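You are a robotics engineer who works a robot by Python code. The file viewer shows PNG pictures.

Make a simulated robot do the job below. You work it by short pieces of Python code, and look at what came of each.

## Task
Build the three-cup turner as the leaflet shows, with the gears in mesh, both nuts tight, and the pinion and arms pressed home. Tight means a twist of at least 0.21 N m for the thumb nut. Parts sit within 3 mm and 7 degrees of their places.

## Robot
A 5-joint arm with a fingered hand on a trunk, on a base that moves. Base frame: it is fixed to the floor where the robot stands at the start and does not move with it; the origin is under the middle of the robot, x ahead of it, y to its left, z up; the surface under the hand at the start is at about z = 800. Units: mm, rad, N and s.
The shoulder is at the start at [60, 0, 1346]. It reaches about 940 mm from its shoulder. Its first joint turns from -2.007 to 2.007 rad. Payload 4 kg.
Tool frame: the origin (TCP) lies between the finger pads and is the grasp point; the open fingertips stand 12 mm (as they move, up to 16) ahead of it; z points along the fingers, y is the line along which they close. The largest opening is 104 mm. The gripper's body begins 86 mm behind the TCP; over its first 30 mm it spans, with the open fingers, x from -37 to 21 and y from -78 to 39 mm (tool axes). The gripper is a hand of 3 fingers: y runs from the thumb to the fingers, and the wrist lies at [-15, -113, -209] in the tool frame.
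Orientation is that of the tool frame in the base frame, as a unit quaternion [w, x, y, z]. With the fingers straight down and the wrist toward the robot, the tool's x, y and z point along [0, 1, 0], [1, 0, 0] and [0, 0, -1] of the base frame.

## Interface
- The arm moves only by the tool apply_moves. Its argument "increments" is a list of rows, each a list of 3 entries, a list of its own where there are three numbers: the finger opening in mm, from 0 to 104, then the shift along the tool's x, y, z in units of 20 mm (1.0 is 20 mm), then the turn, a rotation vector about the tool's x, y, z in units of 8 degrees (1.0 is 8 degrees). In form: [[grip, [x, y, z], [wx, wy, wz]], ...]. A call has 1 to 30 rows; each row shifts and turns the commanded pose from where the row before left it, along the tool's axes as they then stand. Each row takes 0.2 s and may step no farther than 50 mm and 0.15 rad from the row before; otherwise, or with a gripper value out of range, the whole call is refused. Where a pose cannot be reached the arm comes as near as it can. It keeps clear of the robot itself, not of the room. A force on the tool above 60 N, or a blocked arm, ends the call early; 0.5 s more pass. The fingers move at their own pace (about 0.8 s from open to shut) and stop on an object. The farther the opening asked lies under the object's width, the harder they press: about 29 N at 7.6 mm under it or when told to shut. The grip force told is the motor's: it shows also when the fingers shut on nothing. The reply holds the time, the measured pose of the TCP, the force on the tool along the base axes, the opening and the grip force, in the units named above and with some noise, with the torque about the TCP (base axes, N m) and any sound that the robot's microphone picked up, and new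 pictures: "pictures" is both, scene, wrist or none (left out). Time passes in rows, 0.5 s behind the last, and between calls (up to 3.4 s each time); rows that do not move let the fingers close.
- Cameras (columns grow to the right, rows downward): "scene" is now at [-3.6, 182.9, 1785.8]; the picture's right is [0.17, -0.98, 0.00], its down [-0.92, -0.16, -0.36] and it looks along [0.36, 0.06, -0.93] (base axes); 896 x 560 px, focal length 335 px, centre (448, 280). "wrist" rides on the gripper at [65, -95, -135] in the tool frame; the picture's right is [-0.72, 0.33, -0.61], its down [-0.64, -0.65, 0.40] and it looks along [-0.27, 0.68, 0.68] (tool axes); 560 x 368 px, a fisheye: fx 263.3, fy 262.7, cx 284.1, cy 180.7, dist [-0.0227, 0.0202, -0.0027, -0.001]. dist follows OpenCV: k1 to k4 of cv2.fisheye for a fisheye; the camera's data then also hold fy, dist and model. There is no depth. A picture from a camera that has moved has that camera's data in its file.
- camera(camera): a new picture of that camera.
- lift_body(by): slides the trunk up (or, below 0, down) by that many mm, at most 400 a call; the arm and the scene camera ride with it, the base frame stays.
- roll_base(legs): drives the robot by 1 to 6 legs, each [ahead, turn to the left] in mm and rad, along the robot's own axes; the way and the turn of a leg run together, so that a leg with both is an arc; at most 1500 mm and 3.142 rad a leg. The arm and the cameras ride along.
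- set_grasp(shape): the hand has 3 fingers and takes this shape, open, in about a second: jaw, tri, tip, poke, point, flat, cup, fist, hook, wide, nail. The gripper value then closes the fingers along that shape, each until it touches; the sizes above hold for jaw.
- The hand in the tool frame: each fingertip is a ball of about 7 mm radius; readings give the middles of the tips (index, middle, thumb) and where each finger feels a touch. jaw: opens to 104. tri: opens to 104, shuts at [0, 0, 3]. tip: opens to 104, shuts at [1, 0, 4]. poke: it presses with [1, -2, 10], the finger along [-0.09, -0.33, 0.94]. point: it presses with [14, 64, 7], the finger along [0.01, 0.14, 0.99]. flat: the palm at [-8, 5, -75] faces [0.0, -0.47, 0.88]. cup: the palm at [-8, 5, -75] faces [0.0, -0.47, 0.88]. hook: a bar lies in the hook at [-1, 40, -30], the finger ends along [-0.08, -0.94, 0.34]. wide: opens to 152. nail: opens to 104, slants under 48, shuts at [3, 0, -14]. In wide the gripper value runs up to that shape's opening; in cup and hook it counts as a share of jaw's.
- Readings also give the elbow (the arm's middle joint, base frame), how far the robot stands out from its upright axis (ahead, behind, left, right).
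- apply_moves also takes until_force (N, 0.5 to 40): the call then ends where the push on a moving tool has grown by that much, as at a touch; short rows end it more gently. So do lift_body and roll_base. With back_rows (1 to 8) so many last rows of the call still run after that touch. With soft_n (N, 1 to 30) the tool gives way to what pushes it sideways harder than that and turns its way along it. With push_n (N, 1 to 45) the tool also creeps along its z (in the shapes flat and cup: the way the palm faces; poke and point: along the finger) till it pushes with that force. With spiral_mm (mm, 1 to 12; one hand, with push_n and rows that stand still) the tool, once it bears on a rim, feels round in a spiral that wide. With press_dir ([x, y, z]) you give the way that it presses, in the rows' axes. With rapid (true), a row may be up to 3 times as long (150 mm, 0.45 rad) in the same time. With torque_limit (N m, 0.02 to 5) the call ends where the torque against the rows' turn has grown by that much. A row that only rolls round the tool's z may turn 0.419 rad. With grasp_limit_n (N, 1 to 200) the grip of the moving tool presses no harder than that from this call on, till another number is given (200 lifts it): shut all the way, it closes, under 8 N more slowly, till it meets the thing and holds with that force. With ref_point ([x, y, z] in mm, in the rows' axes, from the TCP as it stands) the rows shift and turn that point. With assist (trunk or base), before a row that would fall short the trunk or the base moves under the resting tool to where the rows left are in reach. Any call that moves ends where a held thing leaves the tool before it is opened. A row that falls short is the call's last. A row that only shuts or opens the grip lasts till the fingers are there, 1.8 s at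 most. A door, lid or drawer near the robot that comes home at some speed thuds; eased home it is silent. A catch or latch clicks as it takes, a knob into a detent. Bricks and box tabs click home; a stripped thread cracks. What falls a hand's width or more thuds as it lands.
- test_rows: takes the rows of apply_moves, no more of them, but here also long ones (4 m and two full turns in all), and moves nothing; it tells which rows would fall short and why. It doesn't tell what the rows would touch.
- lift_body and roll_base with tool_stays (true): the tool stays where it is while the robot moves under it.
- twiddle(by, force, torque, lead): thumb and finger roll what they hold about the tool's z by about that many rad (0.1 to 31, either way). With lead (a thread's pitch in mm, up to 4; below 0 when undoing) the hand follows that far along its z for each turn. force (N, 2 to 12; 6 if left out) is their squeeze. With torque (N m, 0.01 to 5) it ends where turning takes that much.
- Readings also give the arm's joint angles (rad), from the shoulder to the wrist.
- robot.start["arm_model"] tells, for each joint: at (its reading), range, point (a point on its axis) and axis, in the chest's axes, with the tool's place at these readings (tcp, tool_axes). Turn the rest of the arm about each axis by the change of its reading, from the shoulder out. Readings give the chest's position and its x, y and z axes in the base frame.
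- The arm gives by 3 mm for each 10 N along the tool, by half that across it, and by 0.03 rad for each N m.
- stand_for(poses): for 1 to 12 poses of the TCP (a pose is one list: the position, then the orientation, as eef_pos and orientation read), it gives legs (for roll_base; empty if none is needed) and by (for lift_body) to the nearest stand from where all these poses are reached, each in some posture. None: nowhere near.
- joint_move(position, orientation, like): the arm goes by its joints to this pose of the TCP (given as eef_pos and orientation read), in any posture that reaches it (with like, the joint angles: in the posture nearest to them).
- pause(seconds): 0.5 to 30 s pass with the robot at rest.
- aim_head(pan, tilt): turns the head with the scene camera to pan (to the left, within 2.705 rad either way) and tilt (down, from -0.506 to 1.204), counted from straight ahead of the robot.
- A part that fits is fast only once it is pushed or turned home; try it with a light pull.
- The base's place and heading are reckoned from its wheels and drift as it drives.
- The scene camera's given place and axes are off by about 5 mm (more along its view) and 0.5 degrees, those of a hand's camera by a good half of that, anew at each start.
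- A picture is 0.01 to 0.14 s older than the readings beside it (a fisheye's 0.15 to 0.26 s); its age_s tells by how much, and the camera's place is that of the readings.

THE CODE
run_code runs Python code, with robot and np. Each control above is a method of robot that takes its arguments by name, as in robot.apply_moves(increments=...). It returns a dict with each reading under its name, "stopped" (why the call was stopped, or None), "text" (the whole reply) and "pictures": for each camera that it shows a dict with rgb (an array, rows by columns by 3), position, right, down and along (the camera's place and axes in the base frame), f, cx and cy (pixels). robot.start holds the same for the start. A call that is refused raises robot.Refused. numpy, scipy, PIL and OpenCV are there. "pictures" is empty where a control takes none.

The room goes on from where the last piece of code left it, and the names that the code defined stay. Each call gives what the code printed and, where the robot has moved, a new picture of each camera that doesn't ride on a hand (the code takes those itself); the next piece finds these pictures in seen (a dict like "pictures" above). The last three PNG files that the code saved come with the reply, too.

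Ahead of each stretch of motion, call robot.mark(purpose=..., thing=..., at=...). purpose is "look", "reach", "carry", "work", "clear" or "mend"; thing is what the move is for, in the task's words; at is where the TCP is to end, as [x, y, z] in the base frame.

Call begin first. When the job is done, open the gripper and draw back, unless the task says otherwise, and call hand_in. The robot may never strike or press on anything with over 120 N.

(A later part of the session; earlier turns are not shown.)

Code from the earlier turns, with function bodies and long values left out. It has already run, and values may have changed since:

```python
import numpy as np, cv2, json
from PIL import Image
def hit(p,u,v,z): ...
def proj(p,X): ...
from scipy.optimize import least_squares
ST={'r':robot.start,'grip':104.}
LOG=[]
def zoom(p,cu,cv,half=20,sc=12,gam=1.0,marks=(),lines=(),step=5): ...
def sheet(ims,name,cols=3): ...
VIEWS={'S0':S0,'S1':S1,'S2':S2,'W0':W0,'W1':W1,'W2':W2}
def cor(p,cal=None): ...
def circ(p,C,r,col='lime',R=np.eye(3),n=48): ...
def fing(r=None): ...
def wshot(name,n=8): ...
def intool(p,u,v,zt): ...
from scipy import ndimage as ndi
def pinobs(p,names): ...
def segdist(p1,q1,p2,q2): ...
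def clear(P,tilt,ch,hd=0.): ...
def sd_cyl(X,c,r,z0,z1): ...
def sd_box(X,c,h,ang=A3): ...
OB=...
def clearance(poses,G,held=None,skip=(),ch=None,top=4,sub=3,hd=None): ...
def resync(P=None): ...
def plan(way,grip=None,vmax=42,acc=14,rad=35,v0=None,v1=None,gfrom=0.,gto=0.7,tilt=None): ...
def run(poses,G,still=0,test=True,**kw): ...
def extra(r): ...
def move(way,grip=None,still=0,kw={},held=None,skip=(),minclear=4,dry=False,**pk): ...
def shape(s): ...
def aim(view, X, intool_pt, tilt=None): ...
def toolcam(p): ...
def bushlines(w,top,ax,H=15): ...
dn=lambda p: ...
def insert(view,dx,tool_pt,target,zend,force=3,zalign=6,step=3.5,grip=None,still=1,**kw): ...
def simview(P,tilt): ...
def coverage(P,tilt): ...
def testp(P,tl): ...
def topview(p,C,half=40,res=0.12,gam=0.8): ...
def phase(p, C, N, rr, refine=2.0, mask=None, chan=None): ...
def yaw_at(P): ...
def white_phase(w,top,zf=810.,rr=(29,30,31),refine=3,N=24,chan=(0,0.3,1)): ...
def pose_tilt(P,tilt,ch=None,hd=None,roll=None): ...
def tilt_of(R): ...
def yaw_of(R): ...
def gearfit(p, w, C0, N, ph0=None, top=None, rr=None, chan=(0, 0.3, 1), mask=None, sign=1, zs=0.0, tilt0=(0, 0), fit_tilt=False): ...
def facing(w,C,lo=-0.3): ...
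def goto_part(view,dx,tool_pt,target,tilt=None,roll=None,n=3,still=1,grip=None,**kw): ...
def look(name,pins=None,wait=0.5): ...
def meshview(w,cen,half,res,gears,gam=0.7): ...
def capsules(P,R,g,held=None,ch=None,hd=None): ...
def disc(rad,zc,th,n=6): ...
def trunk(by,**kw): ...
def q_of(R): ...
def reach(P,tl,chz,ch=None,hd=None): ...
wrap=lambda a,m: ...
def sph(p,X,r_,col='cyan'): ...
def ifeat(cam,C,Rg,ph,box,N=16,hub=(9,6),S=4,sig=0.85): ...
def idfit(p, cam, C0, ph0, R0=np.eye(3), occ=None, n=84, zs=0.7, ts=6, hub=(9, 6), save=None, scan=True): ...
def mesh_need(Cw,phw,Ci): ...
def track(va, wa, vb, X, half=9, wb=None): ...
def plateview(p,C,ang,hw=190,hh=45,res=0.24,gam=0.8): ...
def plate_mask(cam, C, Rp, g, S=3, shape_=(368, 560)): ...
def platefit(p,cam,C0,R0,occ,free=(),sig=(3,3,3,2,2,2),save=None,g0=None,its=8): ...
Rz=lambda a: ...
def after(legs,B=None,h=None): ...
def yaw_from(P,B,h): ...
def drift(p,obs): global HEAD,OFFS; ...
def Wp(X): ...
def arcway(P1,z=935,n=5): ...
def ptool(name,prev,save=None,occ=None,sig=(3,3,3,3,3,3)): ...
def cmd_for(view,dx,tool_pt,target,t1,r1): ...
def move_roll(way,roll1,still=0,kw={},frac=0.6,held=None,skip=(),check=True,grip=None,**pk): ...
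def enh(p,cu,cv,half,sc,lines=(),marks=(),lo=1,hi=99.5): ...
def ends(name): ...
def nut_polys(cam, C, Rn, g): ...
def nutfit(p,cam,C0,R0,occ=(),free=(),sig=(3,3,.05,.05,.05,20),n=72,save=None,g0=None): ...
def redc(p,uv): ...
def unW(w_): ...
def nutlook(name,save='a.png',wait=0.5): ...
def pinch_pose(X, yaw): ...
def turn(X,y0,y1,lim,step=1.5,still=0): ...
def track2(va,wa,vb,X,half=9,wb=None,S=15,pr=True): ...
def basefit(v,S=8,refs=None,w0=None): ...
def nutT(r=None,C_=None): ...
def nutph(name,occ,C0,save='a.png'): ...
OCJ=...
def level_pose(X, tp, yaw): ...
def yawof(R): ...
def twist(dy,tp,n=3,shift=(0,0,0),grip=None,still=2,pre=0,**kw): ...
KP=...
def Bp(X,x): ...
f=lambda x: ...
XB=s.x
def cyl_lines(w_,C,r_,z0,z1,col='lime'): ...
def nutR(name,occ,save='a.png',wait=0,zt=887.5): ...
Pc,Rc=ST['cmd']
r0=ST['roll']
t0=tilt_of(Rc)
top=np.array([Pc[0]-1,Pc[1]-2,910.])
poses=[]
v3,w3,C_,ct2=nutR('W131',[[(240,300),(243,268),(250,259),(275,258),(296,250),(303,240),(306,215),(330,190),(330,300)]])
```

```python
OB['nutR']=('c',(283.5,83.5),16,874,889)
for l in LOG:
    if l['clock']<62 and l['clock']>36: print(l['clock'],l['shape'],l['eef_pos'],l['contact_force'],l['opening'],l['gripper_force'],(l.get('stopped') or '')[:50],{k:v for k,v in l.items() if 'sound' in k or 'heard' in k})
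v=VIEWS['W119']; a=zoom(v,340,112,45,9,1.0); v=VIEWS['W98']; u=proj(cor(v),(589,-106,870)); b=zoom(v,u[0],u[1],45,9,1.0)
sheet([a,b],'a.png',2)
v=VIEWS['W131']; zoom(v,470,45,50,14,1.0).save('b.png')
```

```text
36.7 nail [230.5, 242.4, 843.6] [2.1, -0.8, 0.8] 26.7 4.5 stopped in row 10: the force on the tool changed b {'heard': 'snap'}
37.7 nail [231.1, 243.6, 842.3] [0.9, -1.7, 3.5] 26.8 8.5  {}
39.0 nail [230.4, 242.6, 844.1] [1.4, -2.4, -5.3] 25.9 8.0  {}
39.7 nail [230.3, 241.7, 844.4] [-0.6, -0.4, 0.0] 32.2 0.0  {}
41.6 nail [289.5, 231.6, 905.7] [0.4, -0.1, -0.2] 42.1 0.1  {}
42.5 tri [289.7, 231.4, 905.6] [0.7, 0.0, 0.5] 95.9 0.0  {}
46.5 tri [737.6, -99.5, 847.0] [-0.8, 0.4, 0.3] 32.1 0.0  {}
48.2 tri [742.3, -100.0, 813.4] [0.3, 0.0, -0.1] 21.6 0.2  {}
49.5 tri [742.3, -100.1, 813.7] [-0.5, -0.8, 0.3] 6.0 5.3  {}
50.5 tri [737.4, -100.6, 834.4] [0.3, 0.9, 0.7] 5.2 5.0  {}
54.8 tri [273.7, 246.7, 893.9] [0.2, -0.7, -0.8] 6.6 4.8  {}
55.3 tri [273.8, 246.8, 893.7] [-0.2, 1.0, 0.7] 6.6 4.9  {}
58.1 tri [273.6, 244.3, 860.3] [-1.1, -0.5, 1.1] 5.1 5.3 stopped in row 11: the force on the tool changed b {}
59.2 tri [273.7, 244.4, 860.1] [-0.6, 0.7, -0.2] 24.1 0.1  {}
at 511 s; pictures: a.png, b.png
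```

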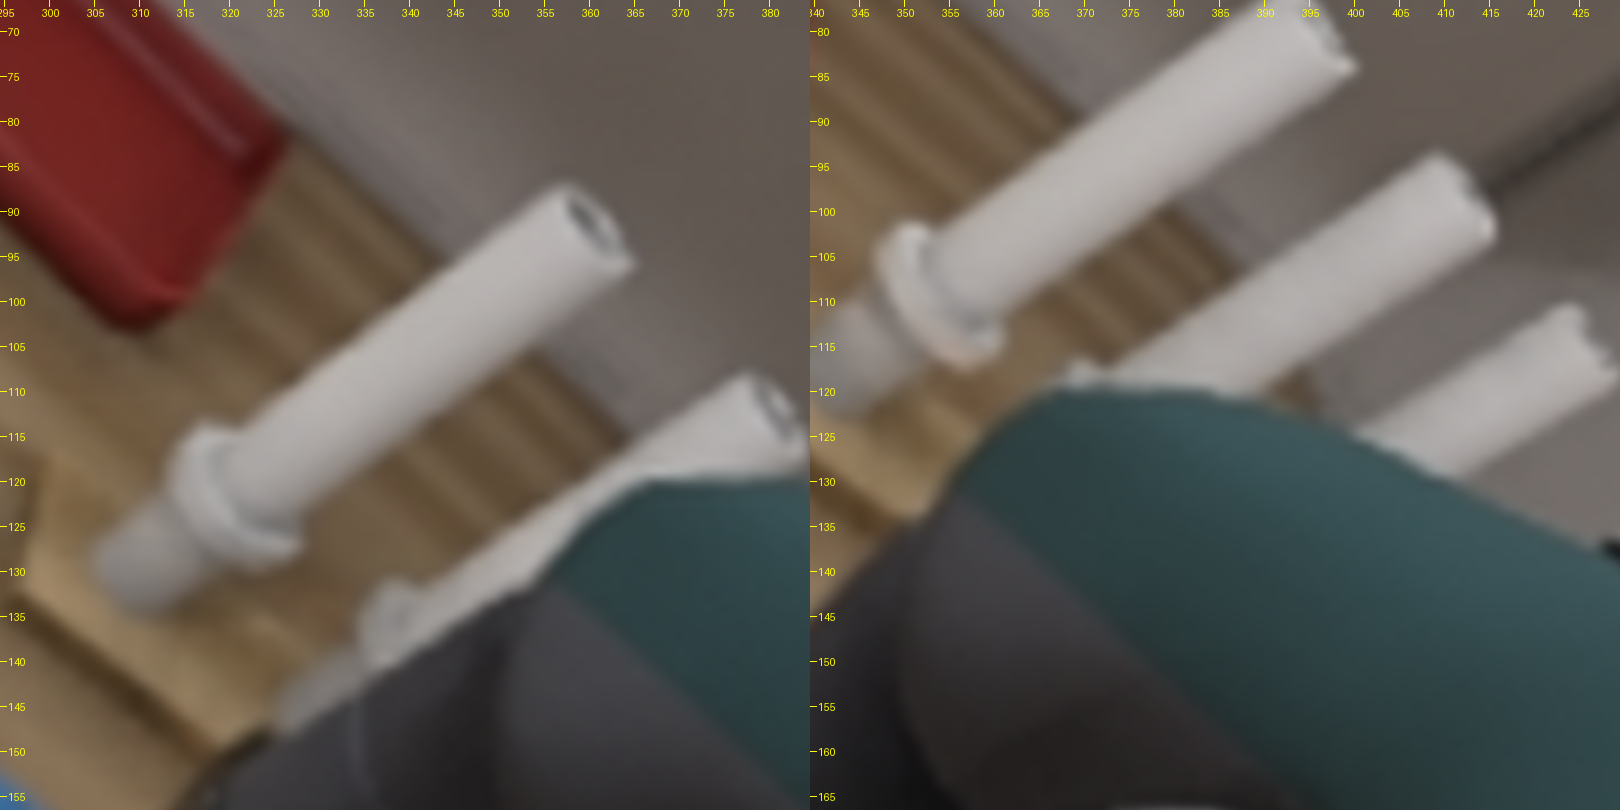

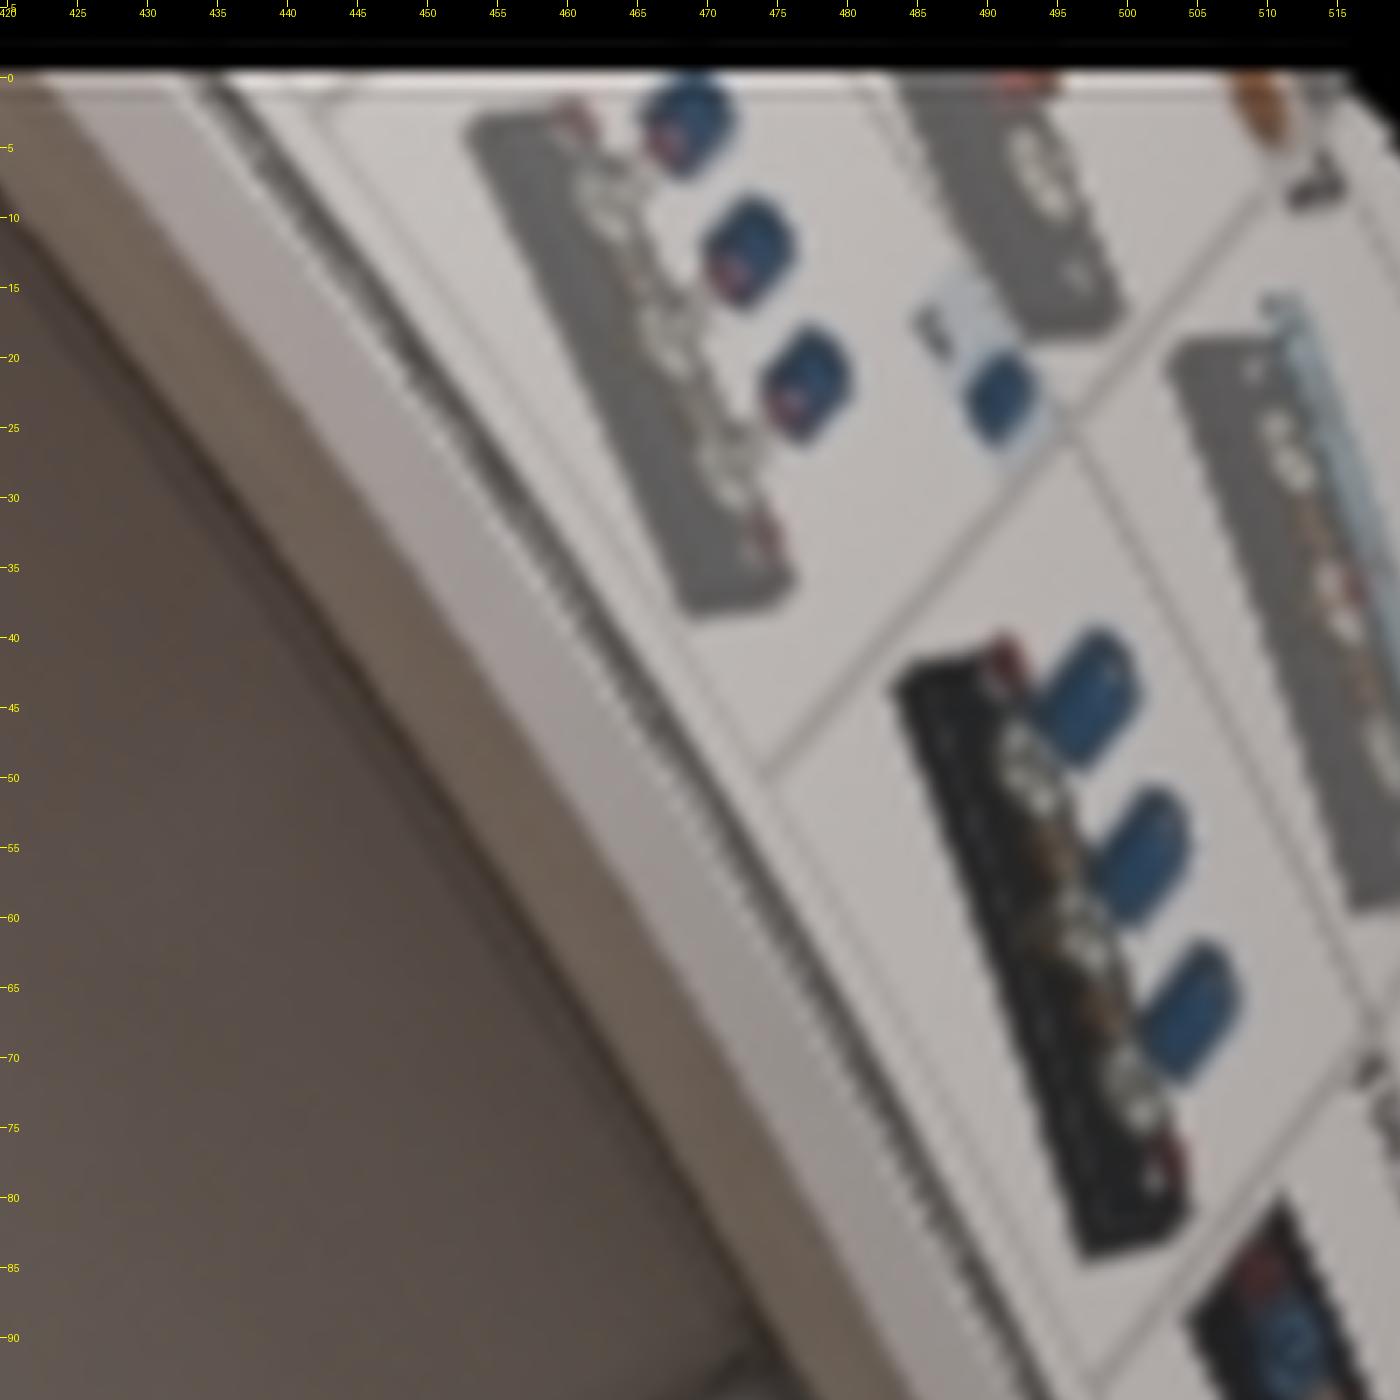

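```python
def arm_lines(w_,T,ax=np.array([0,0,1.]),AG_=None,col='lime'):
    g=AG_ or AG; ax=np.array(ax,float); a=np.cross(ax,[1,0,0.]); a/=np.linalg.norm(a); b=np.cross(ax,a); t=np.linspace(0,2*np.pi,48); ring=np.outer(np.cos(t),a)+np.outer(np.sin(t),b); L=[]
    for r_,d0,d1 in((g['r'],0,g['c0']),(g['rc'],g['c0'],g['c1']),(g['rs'],g['c1'],g['L'])):
        pts=np.concatenate([np.array(T)-ax*d+ring*r_ for d in np.linspace(d0,d1,8)]); h=cv2.convexHull(proj(w_,pts).astype(np.float32))[:,0]; L.append(([tuple(k) for k in np.r_[h,h[:1]]],col))
    L.append(([tuple(k) for k in proj(w_,np.array(T)+ring*g['r'])],'cyan')); return L
AG=dict(r=9.,rc=14.,c0=95.,c1=100.,rs=9.5,L=130.)
v=VIEWS['W119']; w_=cor(v); T1=hit(w_,360.4,91.7,941); print(T1,Wp((586,-50,941)))
a=zoom(v,335,112,36,11,1.0,lines=arm_lines(w_,T1))
v=VIEWS['W98']; w_=cor(v); T1b=hit(w_,394.5,79,941); print(T1b)
b=zoom(v,368,96,36,11,1.0,lines=arm_lines(w_,T1b)); sheet([a,b],'a.png',2)
```

```text
[592.25 -43.29 941.  ] [587.37 -40.25 941.  ]
[587.14 -36.36 941.  ]
at 511 s; pictures: a.png
```

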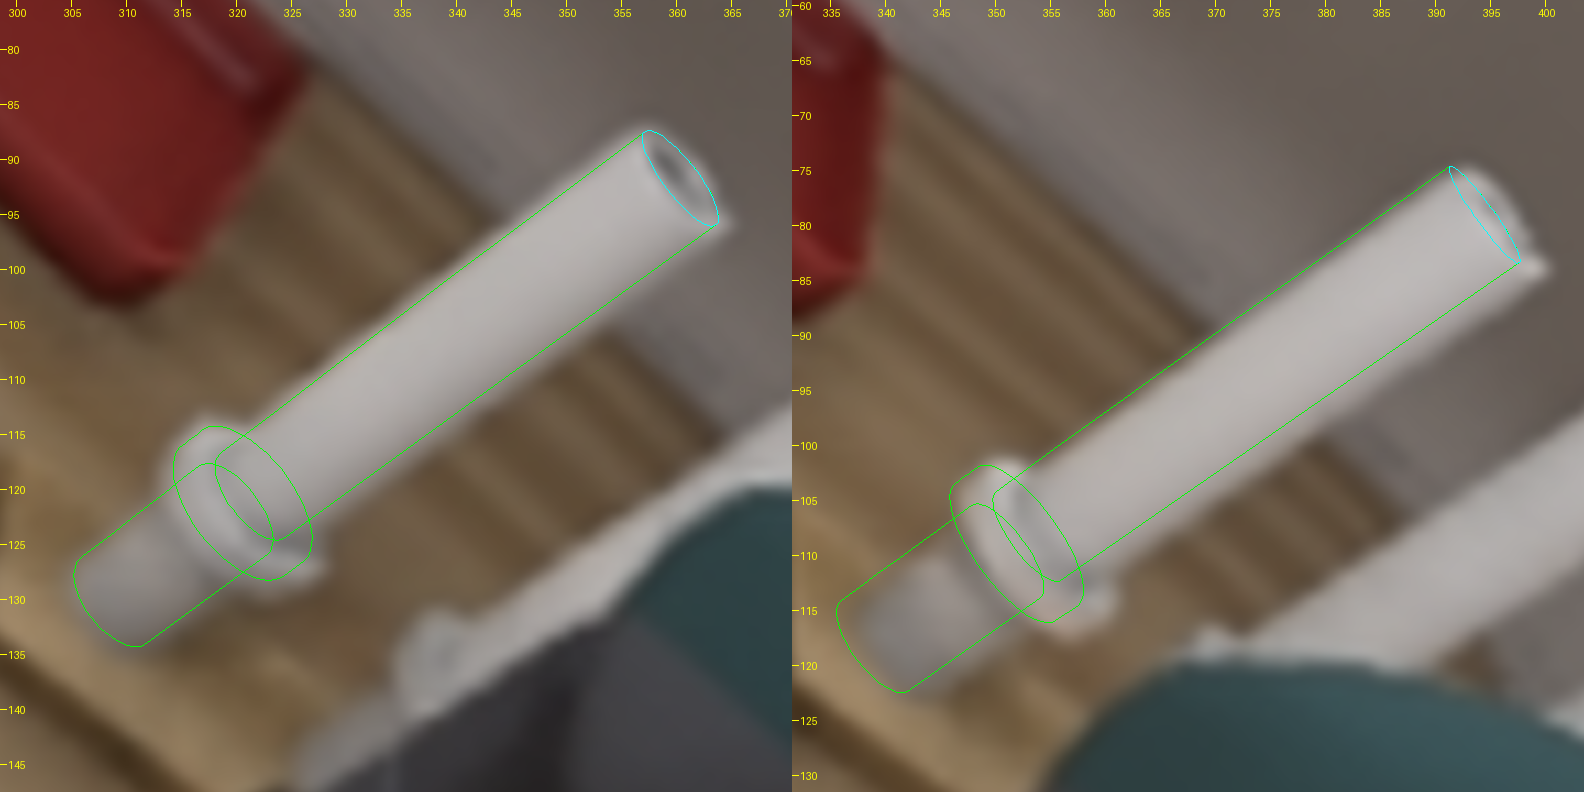

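```python
AG=dict(r=10.,rc=15.8,c0=94.,c1=99.,rs=10.,L=129.)
A1=Wp((586.5,-50.5,941.5))
robot.mark(purpose='reach',thing='first white arm',at=[float(A1[0]),float(A1[1]),930.])
shape('tri')
r=move([(310,80,945),(500,-10,978),(A1[0]-1,A1[1],972)],grip=46,still=4,skip=('nutR',),rad=60)
if not r['stopped']:
    v=wshot('W132'); w_=cor(v); u=proj(w_,A1)
    zoom(v,u[0]-25,u[1]+10,62,9,1.0,lines=arm_lines(w_,A1)).save('a.png'); Image.fromarray(v['rgb']).resize((1400,920),Image.LANCZOS).save('b.png')
```

```text
clear: [('arm1', (21, 'mid', [569.0, -34.0, 973.0])), ('plate', (36, 'thumb', [286.0, 90.0, 912.0])), ('arm2', (38, 'mid', [575.0, -37.0, 973.0])), ('SR', (40, 'thumb', [293.0, 87.0, 922.0]))]
t 515.6 stop None | pos [586.6, -40.3, 971.4] z [-0.002, -0.001, -1.0] yaw -8.9 | F [-0.6, -0.3, 0.0] T [-0.01, 0.0, 0.0] | open 44.9 gf 0.1 | chest [-165.8, 9.1, 1142.0]
at 516 s; pictures: scene, a.png, b.png
```

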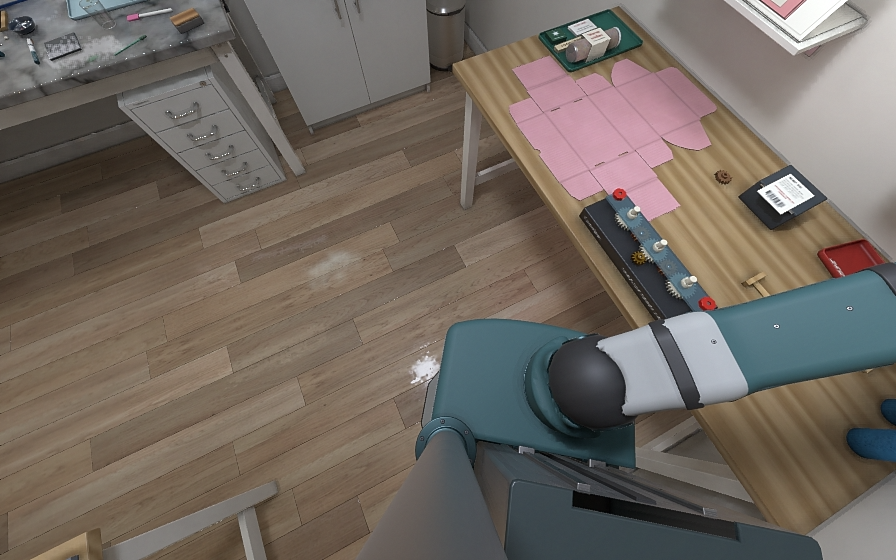

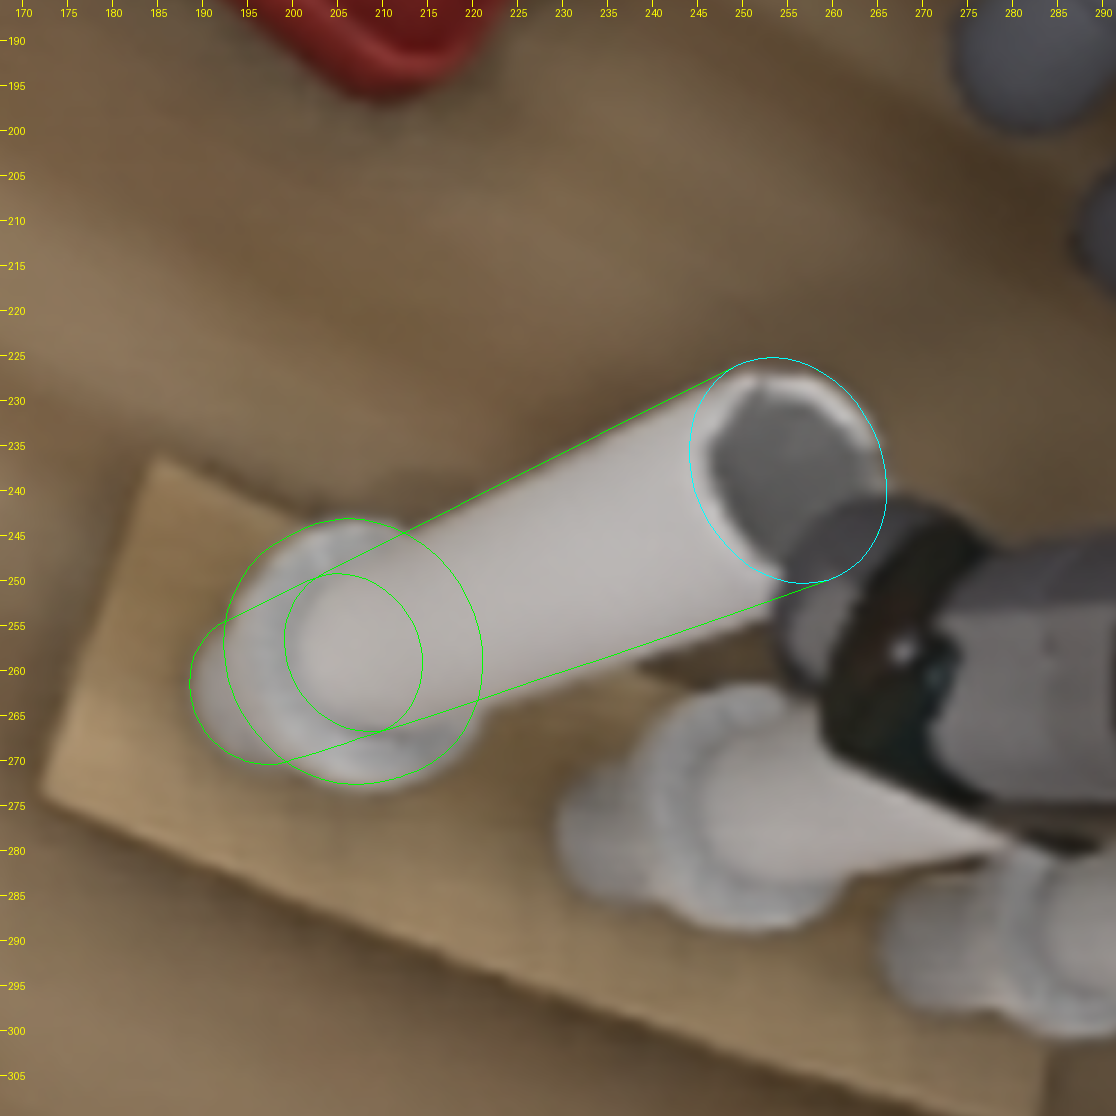

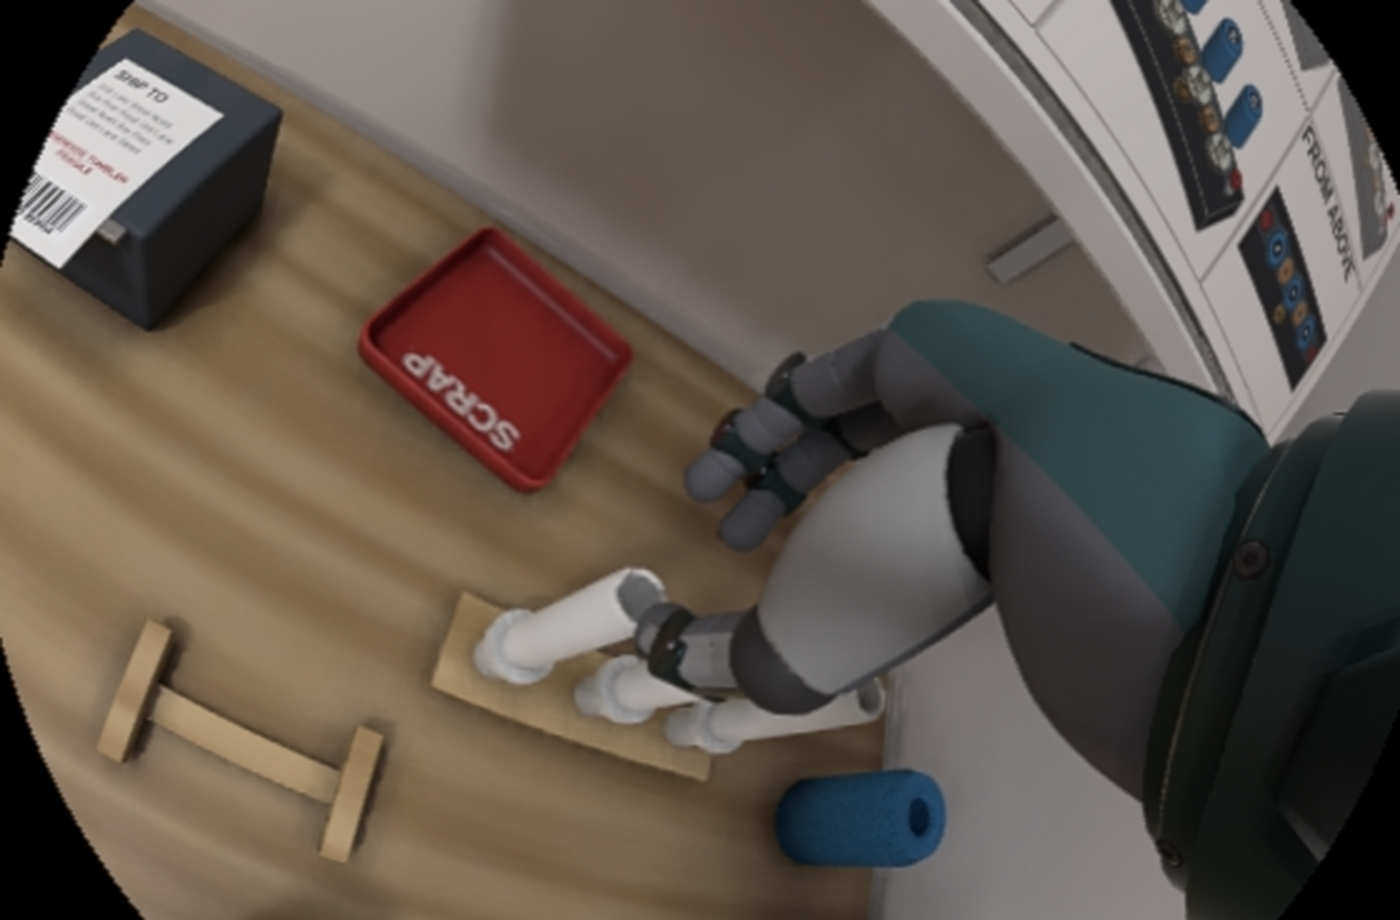

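```python
def sil_pts(cam,T,ax,segs):
    # silhouette samples of a stack of cylinders (r,d0,d1,parts): 3D points, with outward picture normals
    ax=np.array(ax,float); ax/=np.linalg.norm(ax); T=np.array(T,float); c=np.array(cam['position']); out=[]; 
    e=c-T; e=e-ax*(e@ax); D=np.linalg.norm(e); e/=D; b=np.cross(ax,e)
    for r_,d0,d1,parts in segs:
        al=np.arccos(r_/D); rad=lambda a:np.cos(a)*e+np.sin(a)*b
        if 's' in parts:
            for sg in(1,-1):
                for d in np.linspace(d0,d1,max(2,int((d1-d0)/5))): out.append((T-ax*d+r_*rad(sg*al),rad(sg*al),ax))
        if 'b' in parts:
            for a in np.linspace(-al*.92,al*.92,11): out.append((T-ax*d1+r_*rad(a),rad(a)*0.5-ax*0.5,np.cross(ax,rad(a))))
        if 't' in parts:
            for a in np.linspace(al*1.08,2*np.pi-al*1.08,13): out.append((T-ax*d0+r_*rad(a),rad(a)*0.5+ax*0.5,np.cross(ax,rad(a))))
    X=np.array([o[0] for o in out]); u=proj(cam,X); t=proj(cam,X+0.1*np.array([o[2] for o in out]))-u; n=np.c_[t[:,1],-t[:,0]]; n/=np.linalg.norm(n,axis=1)[:,None]
    o_=proj(cam,X+0.1*np.array([o[1] for o in out]))-u; n*=np.sign((n*o_).sum(1))[:,None]; return u,n
def edgefit(v,cam,T0,ax0,segf,chan,occ=(),sig=(2,2,2,2,2),free=(),g0=None,srch=(3,2,1.5,1.5),piv=0.,mins=5):
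    I=cv2.GaussianBlur(chan(v['rgb'].astype(np.float32)),(0,0),0.5); O=np.zeros(I.shape,np.uint8)
    for poly in occ: cv2.fillPoly(O,[np.array(poly,np.int32)],1)
    T0=np.array(T0,float); ax0=np.array(ax0,float)
    def par(x):
        g=dict(g0)
        for i,k in enumerate(free): g[k]+=x[5+i]
        ax=ax0+np.radians([x[3],x[4],0]); ax/=np.linalg.norm(ax); return T0+x[:3]+(ax-ax0)*piv,ax,g
    pts=lambda x:(lambda T,ax,g:sil_pts(cam,T,ax,segf(g)))(*par(x))
    x=np.zeros(5+len(free)); sg=np.r_[sig,[1.]*len(free)]
    for S in srch:
        u,n=pts(x); s=np.arange(-S,S+.01,0.1); Q=u[:,None]+n[:,None]*s[None,:,None]
        sm=lambda Q:ndi.map_coordinates(I,[Q[...,1],Q[...,0]],order=3,mode='nearest')
        Gd=sm(Q-0.5*n[:,None])-sm(Q+0.5*n[:,None]); k=Gd.argmax(1); st=Gd.max(1); E=Q[np.arange(len(u)),k]
        ui=np.clip(np.round(u).astype(int),0,[I.shape[1]-1,I.shape[0]-1]); ok=(st>mins)&(k>0)&(k<len(s)-1)&(O[ui[:,1],ui[:,0]]==0)
        f=lambda x:np.r_[(((pts(x)[0]-E)*n).sum(1)/0.35)[ok],x/sg]
        x=least_squares(f,x,loss='soft_l1').x
    T,ax,g=par(x); res=f(x)[:-len(x)]*0.35
    print('top',T.round(2),'axis deg',np.degrees(ax[:2]).round(2),{k:round(g[k],2) for k in free},'n',ok.sum(),'/',len(ok),'rms %.2f'%np.sqrt((res**2).mean())); return T,ax,g,E[ok]
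AG=dict(r=10.,rc=15.8,c0=94.,c1=99.,rs=10.,L=129.)
armseg=lambda g:[(g['r'],0,0.01,'t'),(g['r'],6,76,'s'),(g['rc'],g['c0'],g['c1'],'sb'),(g['rs'],g['L']-6,g['L'],'sb')]
white=lambda I:I[...,2]
OT=[[(250,268),(251,247),(258,239),(275,238),(300,242),(303,215),(340,190),(340,300),(275,290)]]
v=VIEWS['W132']; w_=cor(v)
T,ax,g,E=edgefit(v,w_,A1,[0,0,1.],armseg,white,OT,sig=(2,2,1,.5,.5),free=('r','rc','c1','rs','L'),g0=AG)
u=proj(w_,T); zoom(v,u[0]-28,u[1]+10,45,12,1.0,lines=arm_lines(w_,T,ax,g),marks=[(*e,'red') for e in E]).save('a.png')
```

```text
top [586.95 -41.14 941.16] axis deg [-0.49  0.28] {'r': np.float64(10.39), 'rc': np.float64(15.81), 'c1': np.float64(98.64), 'rs': np.float64(10.04), 'L': np.float64(128.9)} n 60 / 71 rms 0.31
at 516 s; pictures: a.png
```

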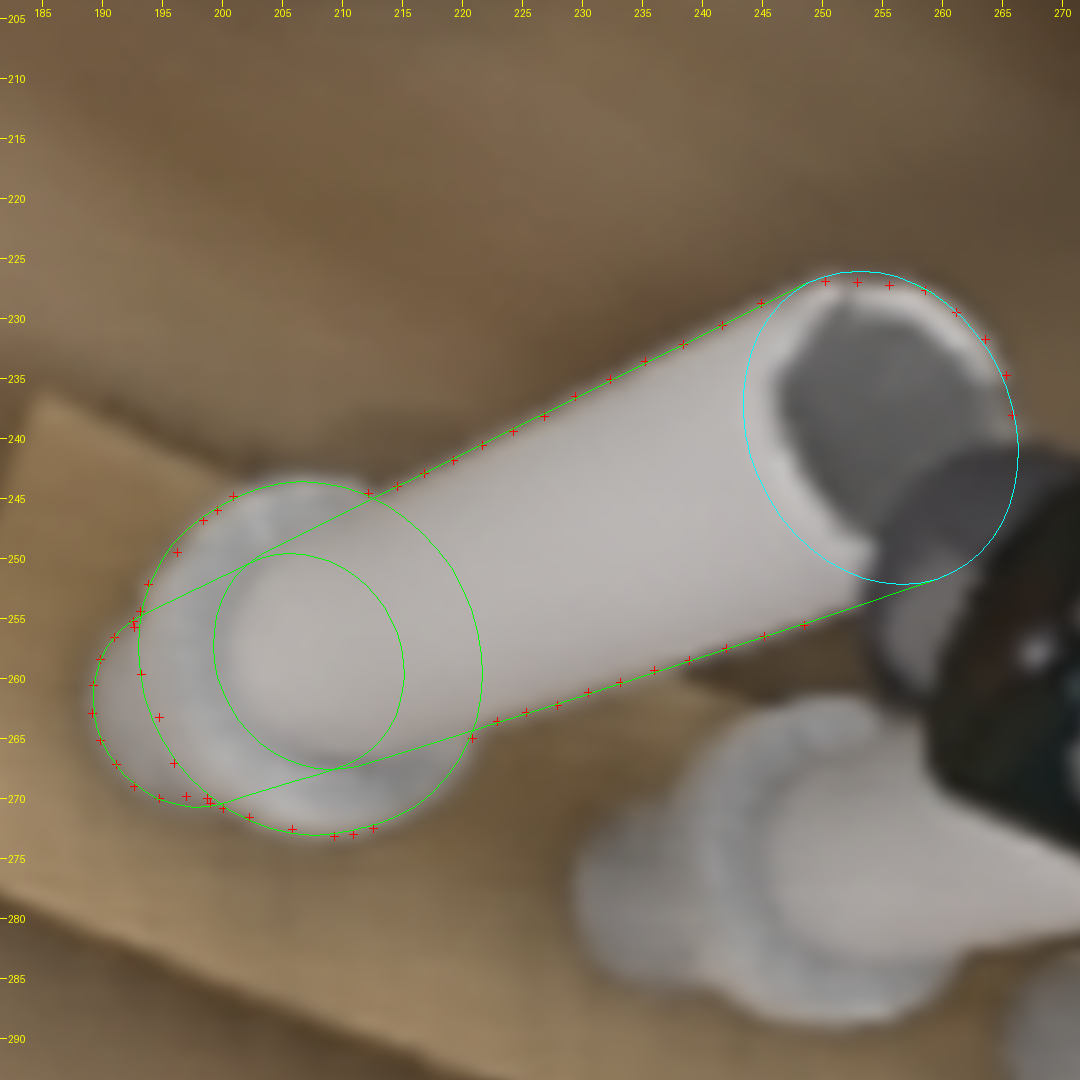

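```python
AG.update(r=10.35,c1=98.7); A1v=T.copy(); GP=np.array([0.2,0.9,0.])
Tc=aim(v,[T[0],T[1],926.],GP); print(Tc)
r=move([(Tc[0],Tc[1],950),Tc],grip=36,still=3,skip=('arm1',),vmax=16,acc=6)
if not r['stopped']:
    v=wshot('W133'); w_=cor(v); fing()
    OA=[[(248,275),(249,250),(256,242),(275,238),(300,238),(303,205),(340,190),(340,300),(275,290)],[(268,212),(268,185),(320,185),(320,205),(300,224),(288,214)]]
    T,ax,g,E=edgefit(v,w_,A1v,[0,0,1.],armseg,white,OA,sig=(2,2,2,.5,.5),g0=AG)
    print('top in tool',v['R'].T@(T-v['P']),'axis at tips',v['R'].T@(T-ax*19-v['P']))
    zoom(v,255,235,56,10,1.0,lines=arm_lines(w_,T,ax,g),marks=[(*e,'red') for e in E]).save('a.png')
```

```text
[586.36 -41.51 926.49]
clear: [('arm2', (27, 'mid', [586.0, -42.0, 926.0])), ('shelf', (47, 'palm', [587.0, -41.0, 970.0])), ('leaflet', (78, 'palm', [587.0, -41.0, 971.0])), ('arm3', (79, 'mid', [586.0, -42.0, 926.0]))]
t 517.4 stop None | pos [584.8, -40.2, 927.0] z [-0.002, -0.001, -1.0] yaw -8.9 | F [0.3, -0.4, 0.9] T [-0.05, -0.01, 0.02] | open 36.8 gf 0.1 | chest [-165.8, 9.1, 1142.0]
tips [[8.6, 25.8, 3.9], [-8.8, 24.9, 4.2], [-1.1, -25.7, 3.4]] touch None meanF [0.16, 0.4, 0.3]
top [585.28 -41.73 941.84] axis deg [-0.24  0.26] {} n 44 / 71 rms 0.25
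top in tool [ -1.34   0.65 -14.99] axis at tips [-1.37  0.76  4.01]
at 517 s; pictures: scene, a.png
```

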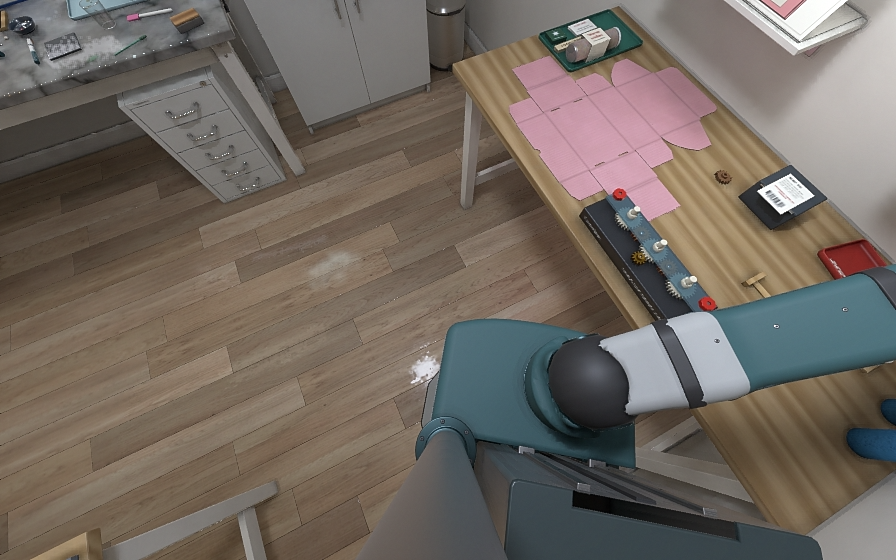

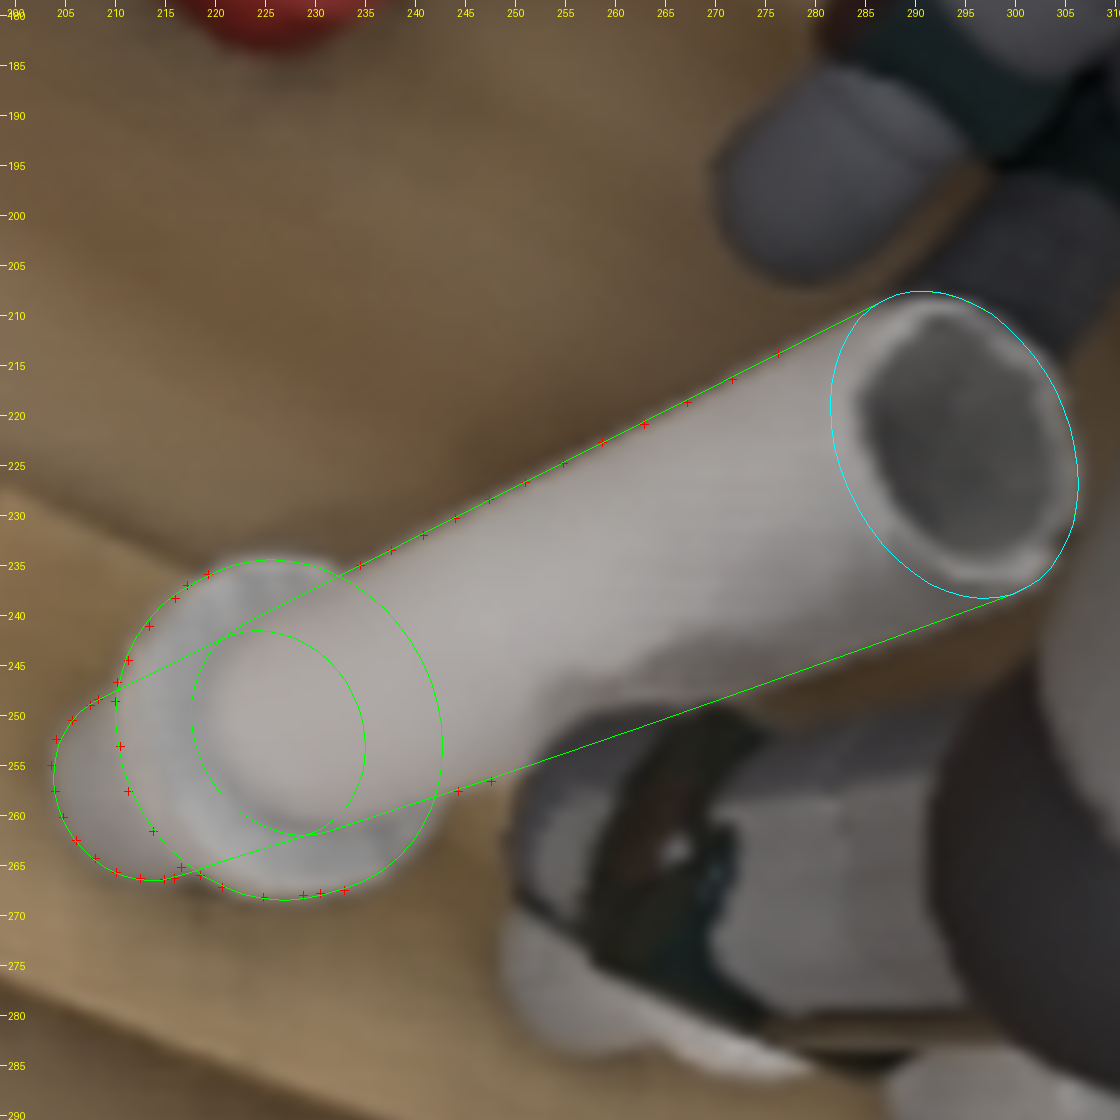

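```python
Pc,Rc=ST['cmd']; P1_=Pc+Rc@np.array([-1.3,-0.1,0])
r=run([(P1_,pose_tilt(P1_,0))]*2,[28,0],still=3,grasp_limit_n=6); fing()
def armhold(name,save='a.png',T0=(0,0.9,-15),extra_=None,wait=0):
    v=look(name,wait=wait); tc=toolcam(v)
    T,ax,g,E=edgefit(v,tc,T0,[0,0,-1.],armseg,white,OAH,sig=(0.8,0.8,2,3,3),g0=AG,piv=19,srch=(4,3,2,1.5))
    foot=T-ax*AG['L']; print('foot in tool',foot.round(2))
    zoom(v,255,235,56,10,1.0,lines=arm_lines(tc,T,ax,g)+(extra_ or []),marks=[(*e,'red') for e in E]).save(save); return v,T,ax,foot
OAH=[[(250,275),(251,245),(258,235),(275,231),(297,234),(304,232),(304,205),(340,190),(340,300),(275,290)],[(266,220),(264,190),(320,185),(320,205),(304,220),(296,206),(284,209),(278,218)]]
if not r['stopped'] and r['opening']>10:
    robot.mark(purpose='carry',thing='first white arm',at=[264.,348.,995.])
    r=move([P1_+[0,0,40]],still=3,skip=('arm1',),vmax=10,acc=4,kw=dict(until_force=6)); fing()
    v,T,ax,foot=armhold('W134'); Image.fromarray(v['rgb']).resize((1400,920),Image.LANCZOS).save('b.png')
```

```text
t 519.7 stop None | pos [585.1, -42.7, 925.0] z [-0.001, 0.002, -1.0] yaw -9.2 | F [-1.2, -0.1, -0.5] T [-0.02, 0.0, -0.02] | open 14.4 gf 4.3 | chest [-165.7, 9.1, 1142.0]
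tips [[7.7, 10.7, 3.5], [-8.9, 12.1, 3.0], [-0.5, -18.0, 2.7]] touch [[4.6, 7.2, 4.1], [-4.4, 7.0, 4.5], [0.3, -11.5, 3.0]] meanF [-0.11, 0.04, 0.25]
clear: [('arm2', (24, 'mid', [586.0, -43.0, 927.0])), ('shelf', (49, 'palm', [586.0, -43.0, 966.0])), ('arm3', (78, 'mid', [586.0, -43.0, 933.0])), ('leaflet', (81, 'palm', [586.0, -43.0, 966.0]))]
t 522.3 stop None | pos [585.6, -42.0, 966.3] z [-0.001, 0.002, -1.0] yaw -9.2 | F [0.4, -0.8, 0.0] T [-0.02, 0.0, 0.0] | open 13.5 gf 6.3 | chest [-165.7, 9.1, 1142.0]
tips [[7.7, 10.7, 3.5], [-8.0, 11.7, 3.7], [-0.6, -16.8, 2.8]] touch [[6.1, 6.5, 4.1], [-4.5, 8.9, 3.9], [0.7, -10.7, 3.2]] meanF [-0.36, -0.12, -0.06]
top [ -0.43  -1.36 -14.62] axis deg [-0.14 -0.24] {} n 46 / 71 rms 0.27
foot in tool [ -0.12  -0.83 114.38]
at 522 s; pictures: scene, a.png, b.png
```

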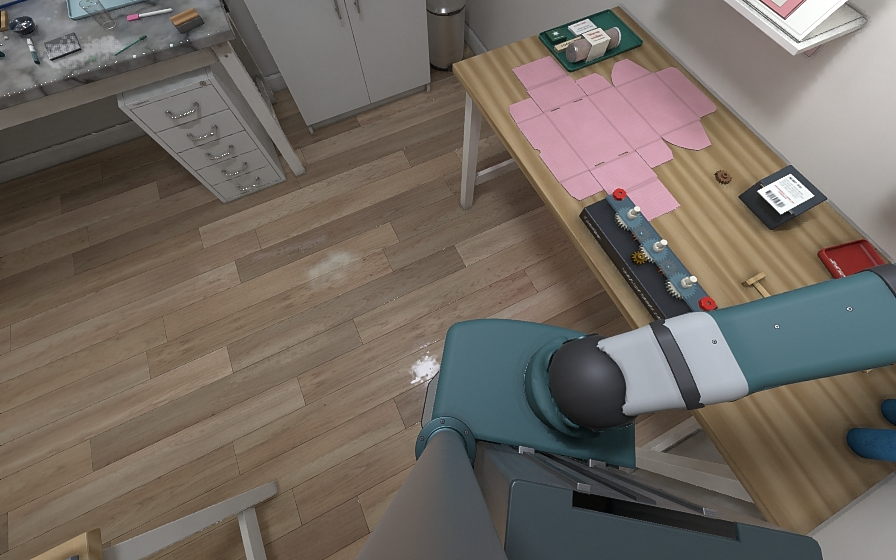

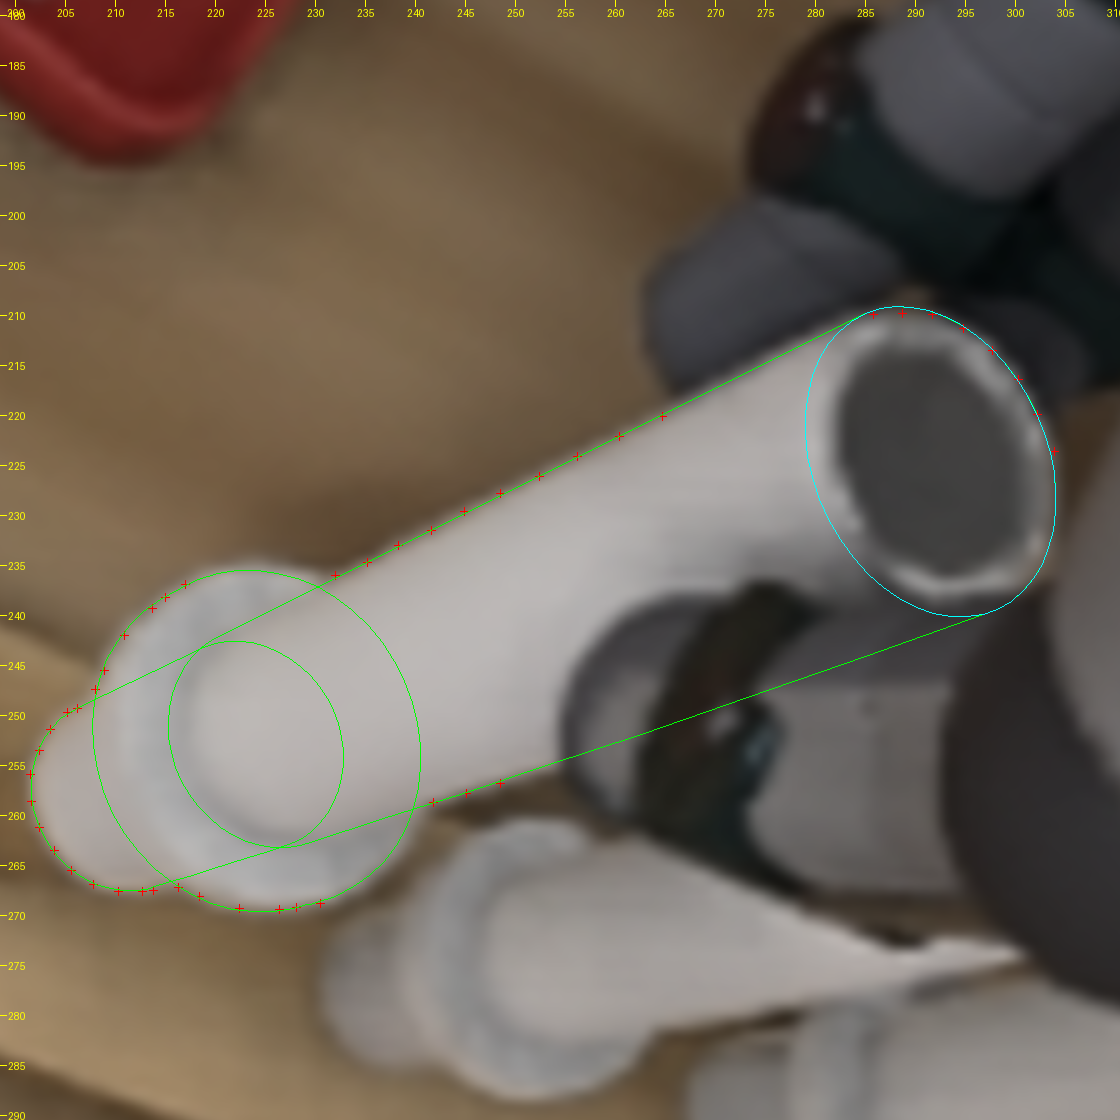

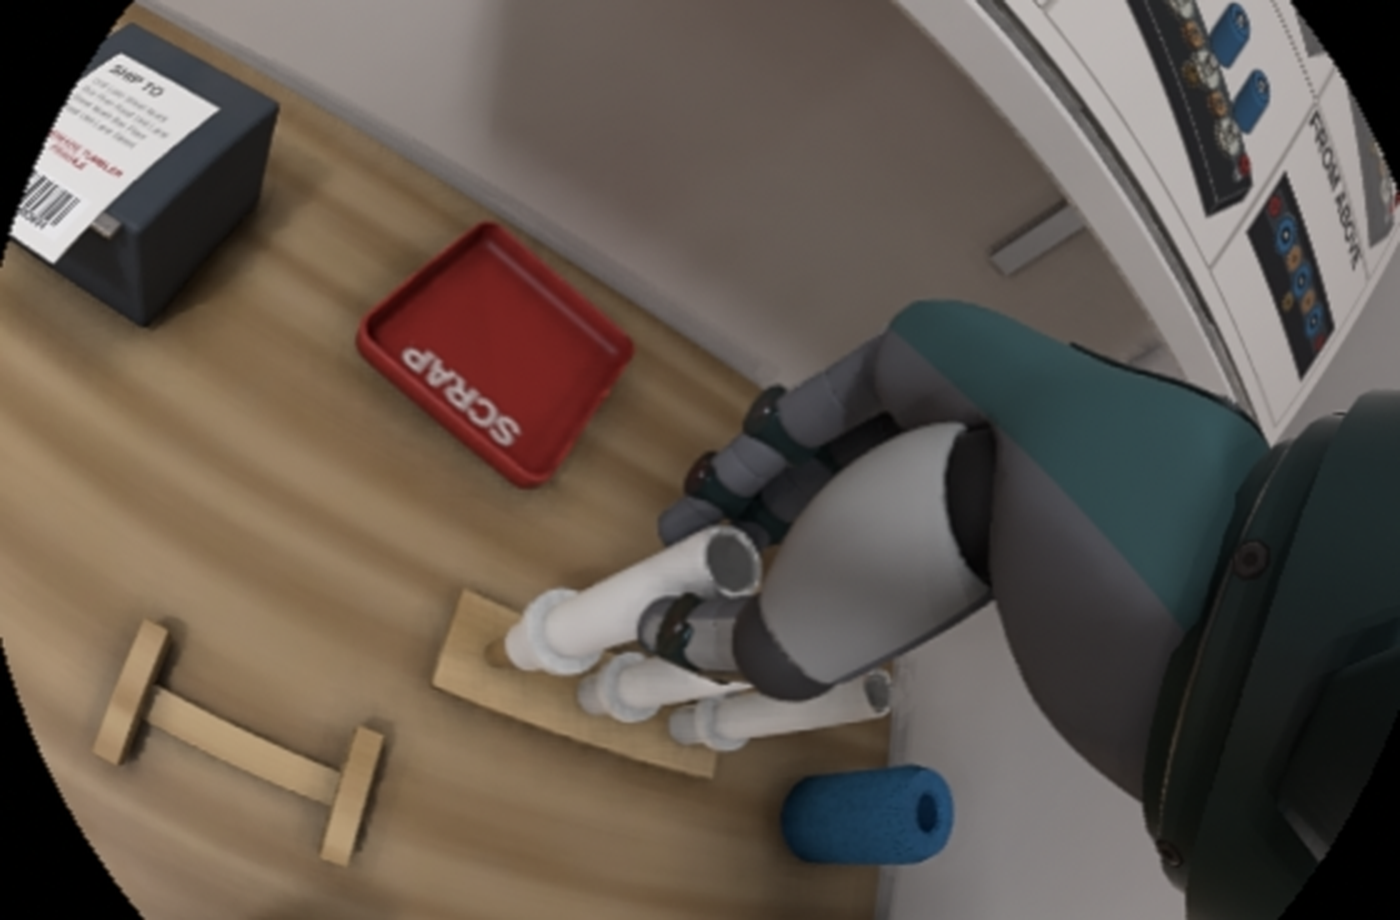

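```python
OB.pop('arm1',None); HA=[((0,0,-14),(0,0,105),11),((0,0,82),(0,0,83),16)]
Pc,Rc=ST['cmd']; S1=Bp(KP['P1'],XB)+[0,0,2.57]; Rp=pose_tilt(S1,0); E1=S1+Rp@np.array([-11,14,0])+[0,0,114.4+15]; print(S1,E1)
r=move([Pc+[0,0,48],(500,60,1040),(E1[0]+40,E1[1]-50,1038),E1],still=4,held=HA,rad=45,vmax=40,acc=10,v0=12); fing()
if not r['stopped']:
    v=wshot('W135'); w_=cor(v); tc=toolcam(v)
    v,T,ax,foot=armhold('W135','a.png',T0=T)
    Image.fromarray(v['rgb']).resize((1400,920),Image.LANCZOS).save('b.png'); u=proj(w_,S1)
    enh(v,u[0]+5,u[1],26,18,lines=[circ(w_,S1,6.5),circ(w_,S1-[0,0,20],10,'red')]).save('c.png')
```

```text
[263.83 347.18 899.3 ] [ 281.59  345.91 1028.7 ]
clear: [('g1', (14, 'held', [282.0, 346.0, 1029.0])), ('arm2', (27, 'held', [586.0, -43.0, 978.0])), ('plate', (38, 'held', [282.0, 346.0, 1029.0])), ('shelf', (42, 'palm', [585.0, -41.0, 1000.0]))]
t 526.6 stop None | pos [280.6, 346.0, 1028.1] z [-0.004, 0.0, -1.0] yaw 32.5 | F [-0.2, -0.1, -0.1] T [0.0, -0.01, 0.0] | open 13.9 gf 5.7 | chest [-165.9, 9.2, 1142.0]
tips [[7.7, 10.7, 3.5], [-9.3, 11.2, 3.2], [-0.6, -16.8, 2.8]] touch [[5.7, 6.9, 3.7], [-5.8, 6.6, 3.3], [-0.2, -11.5, 3.2]] meanF [-0.05, 0.17, -0.17]
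top [  0.    -0.39 -13.98] axis deg [ 1.52 -0.11] {} n 35 / 71 rms 0.48
foot in tool [ -3.41  -0.16 114.98]
at 527 s; pictures: scene, a.png, b.png, c.png
```

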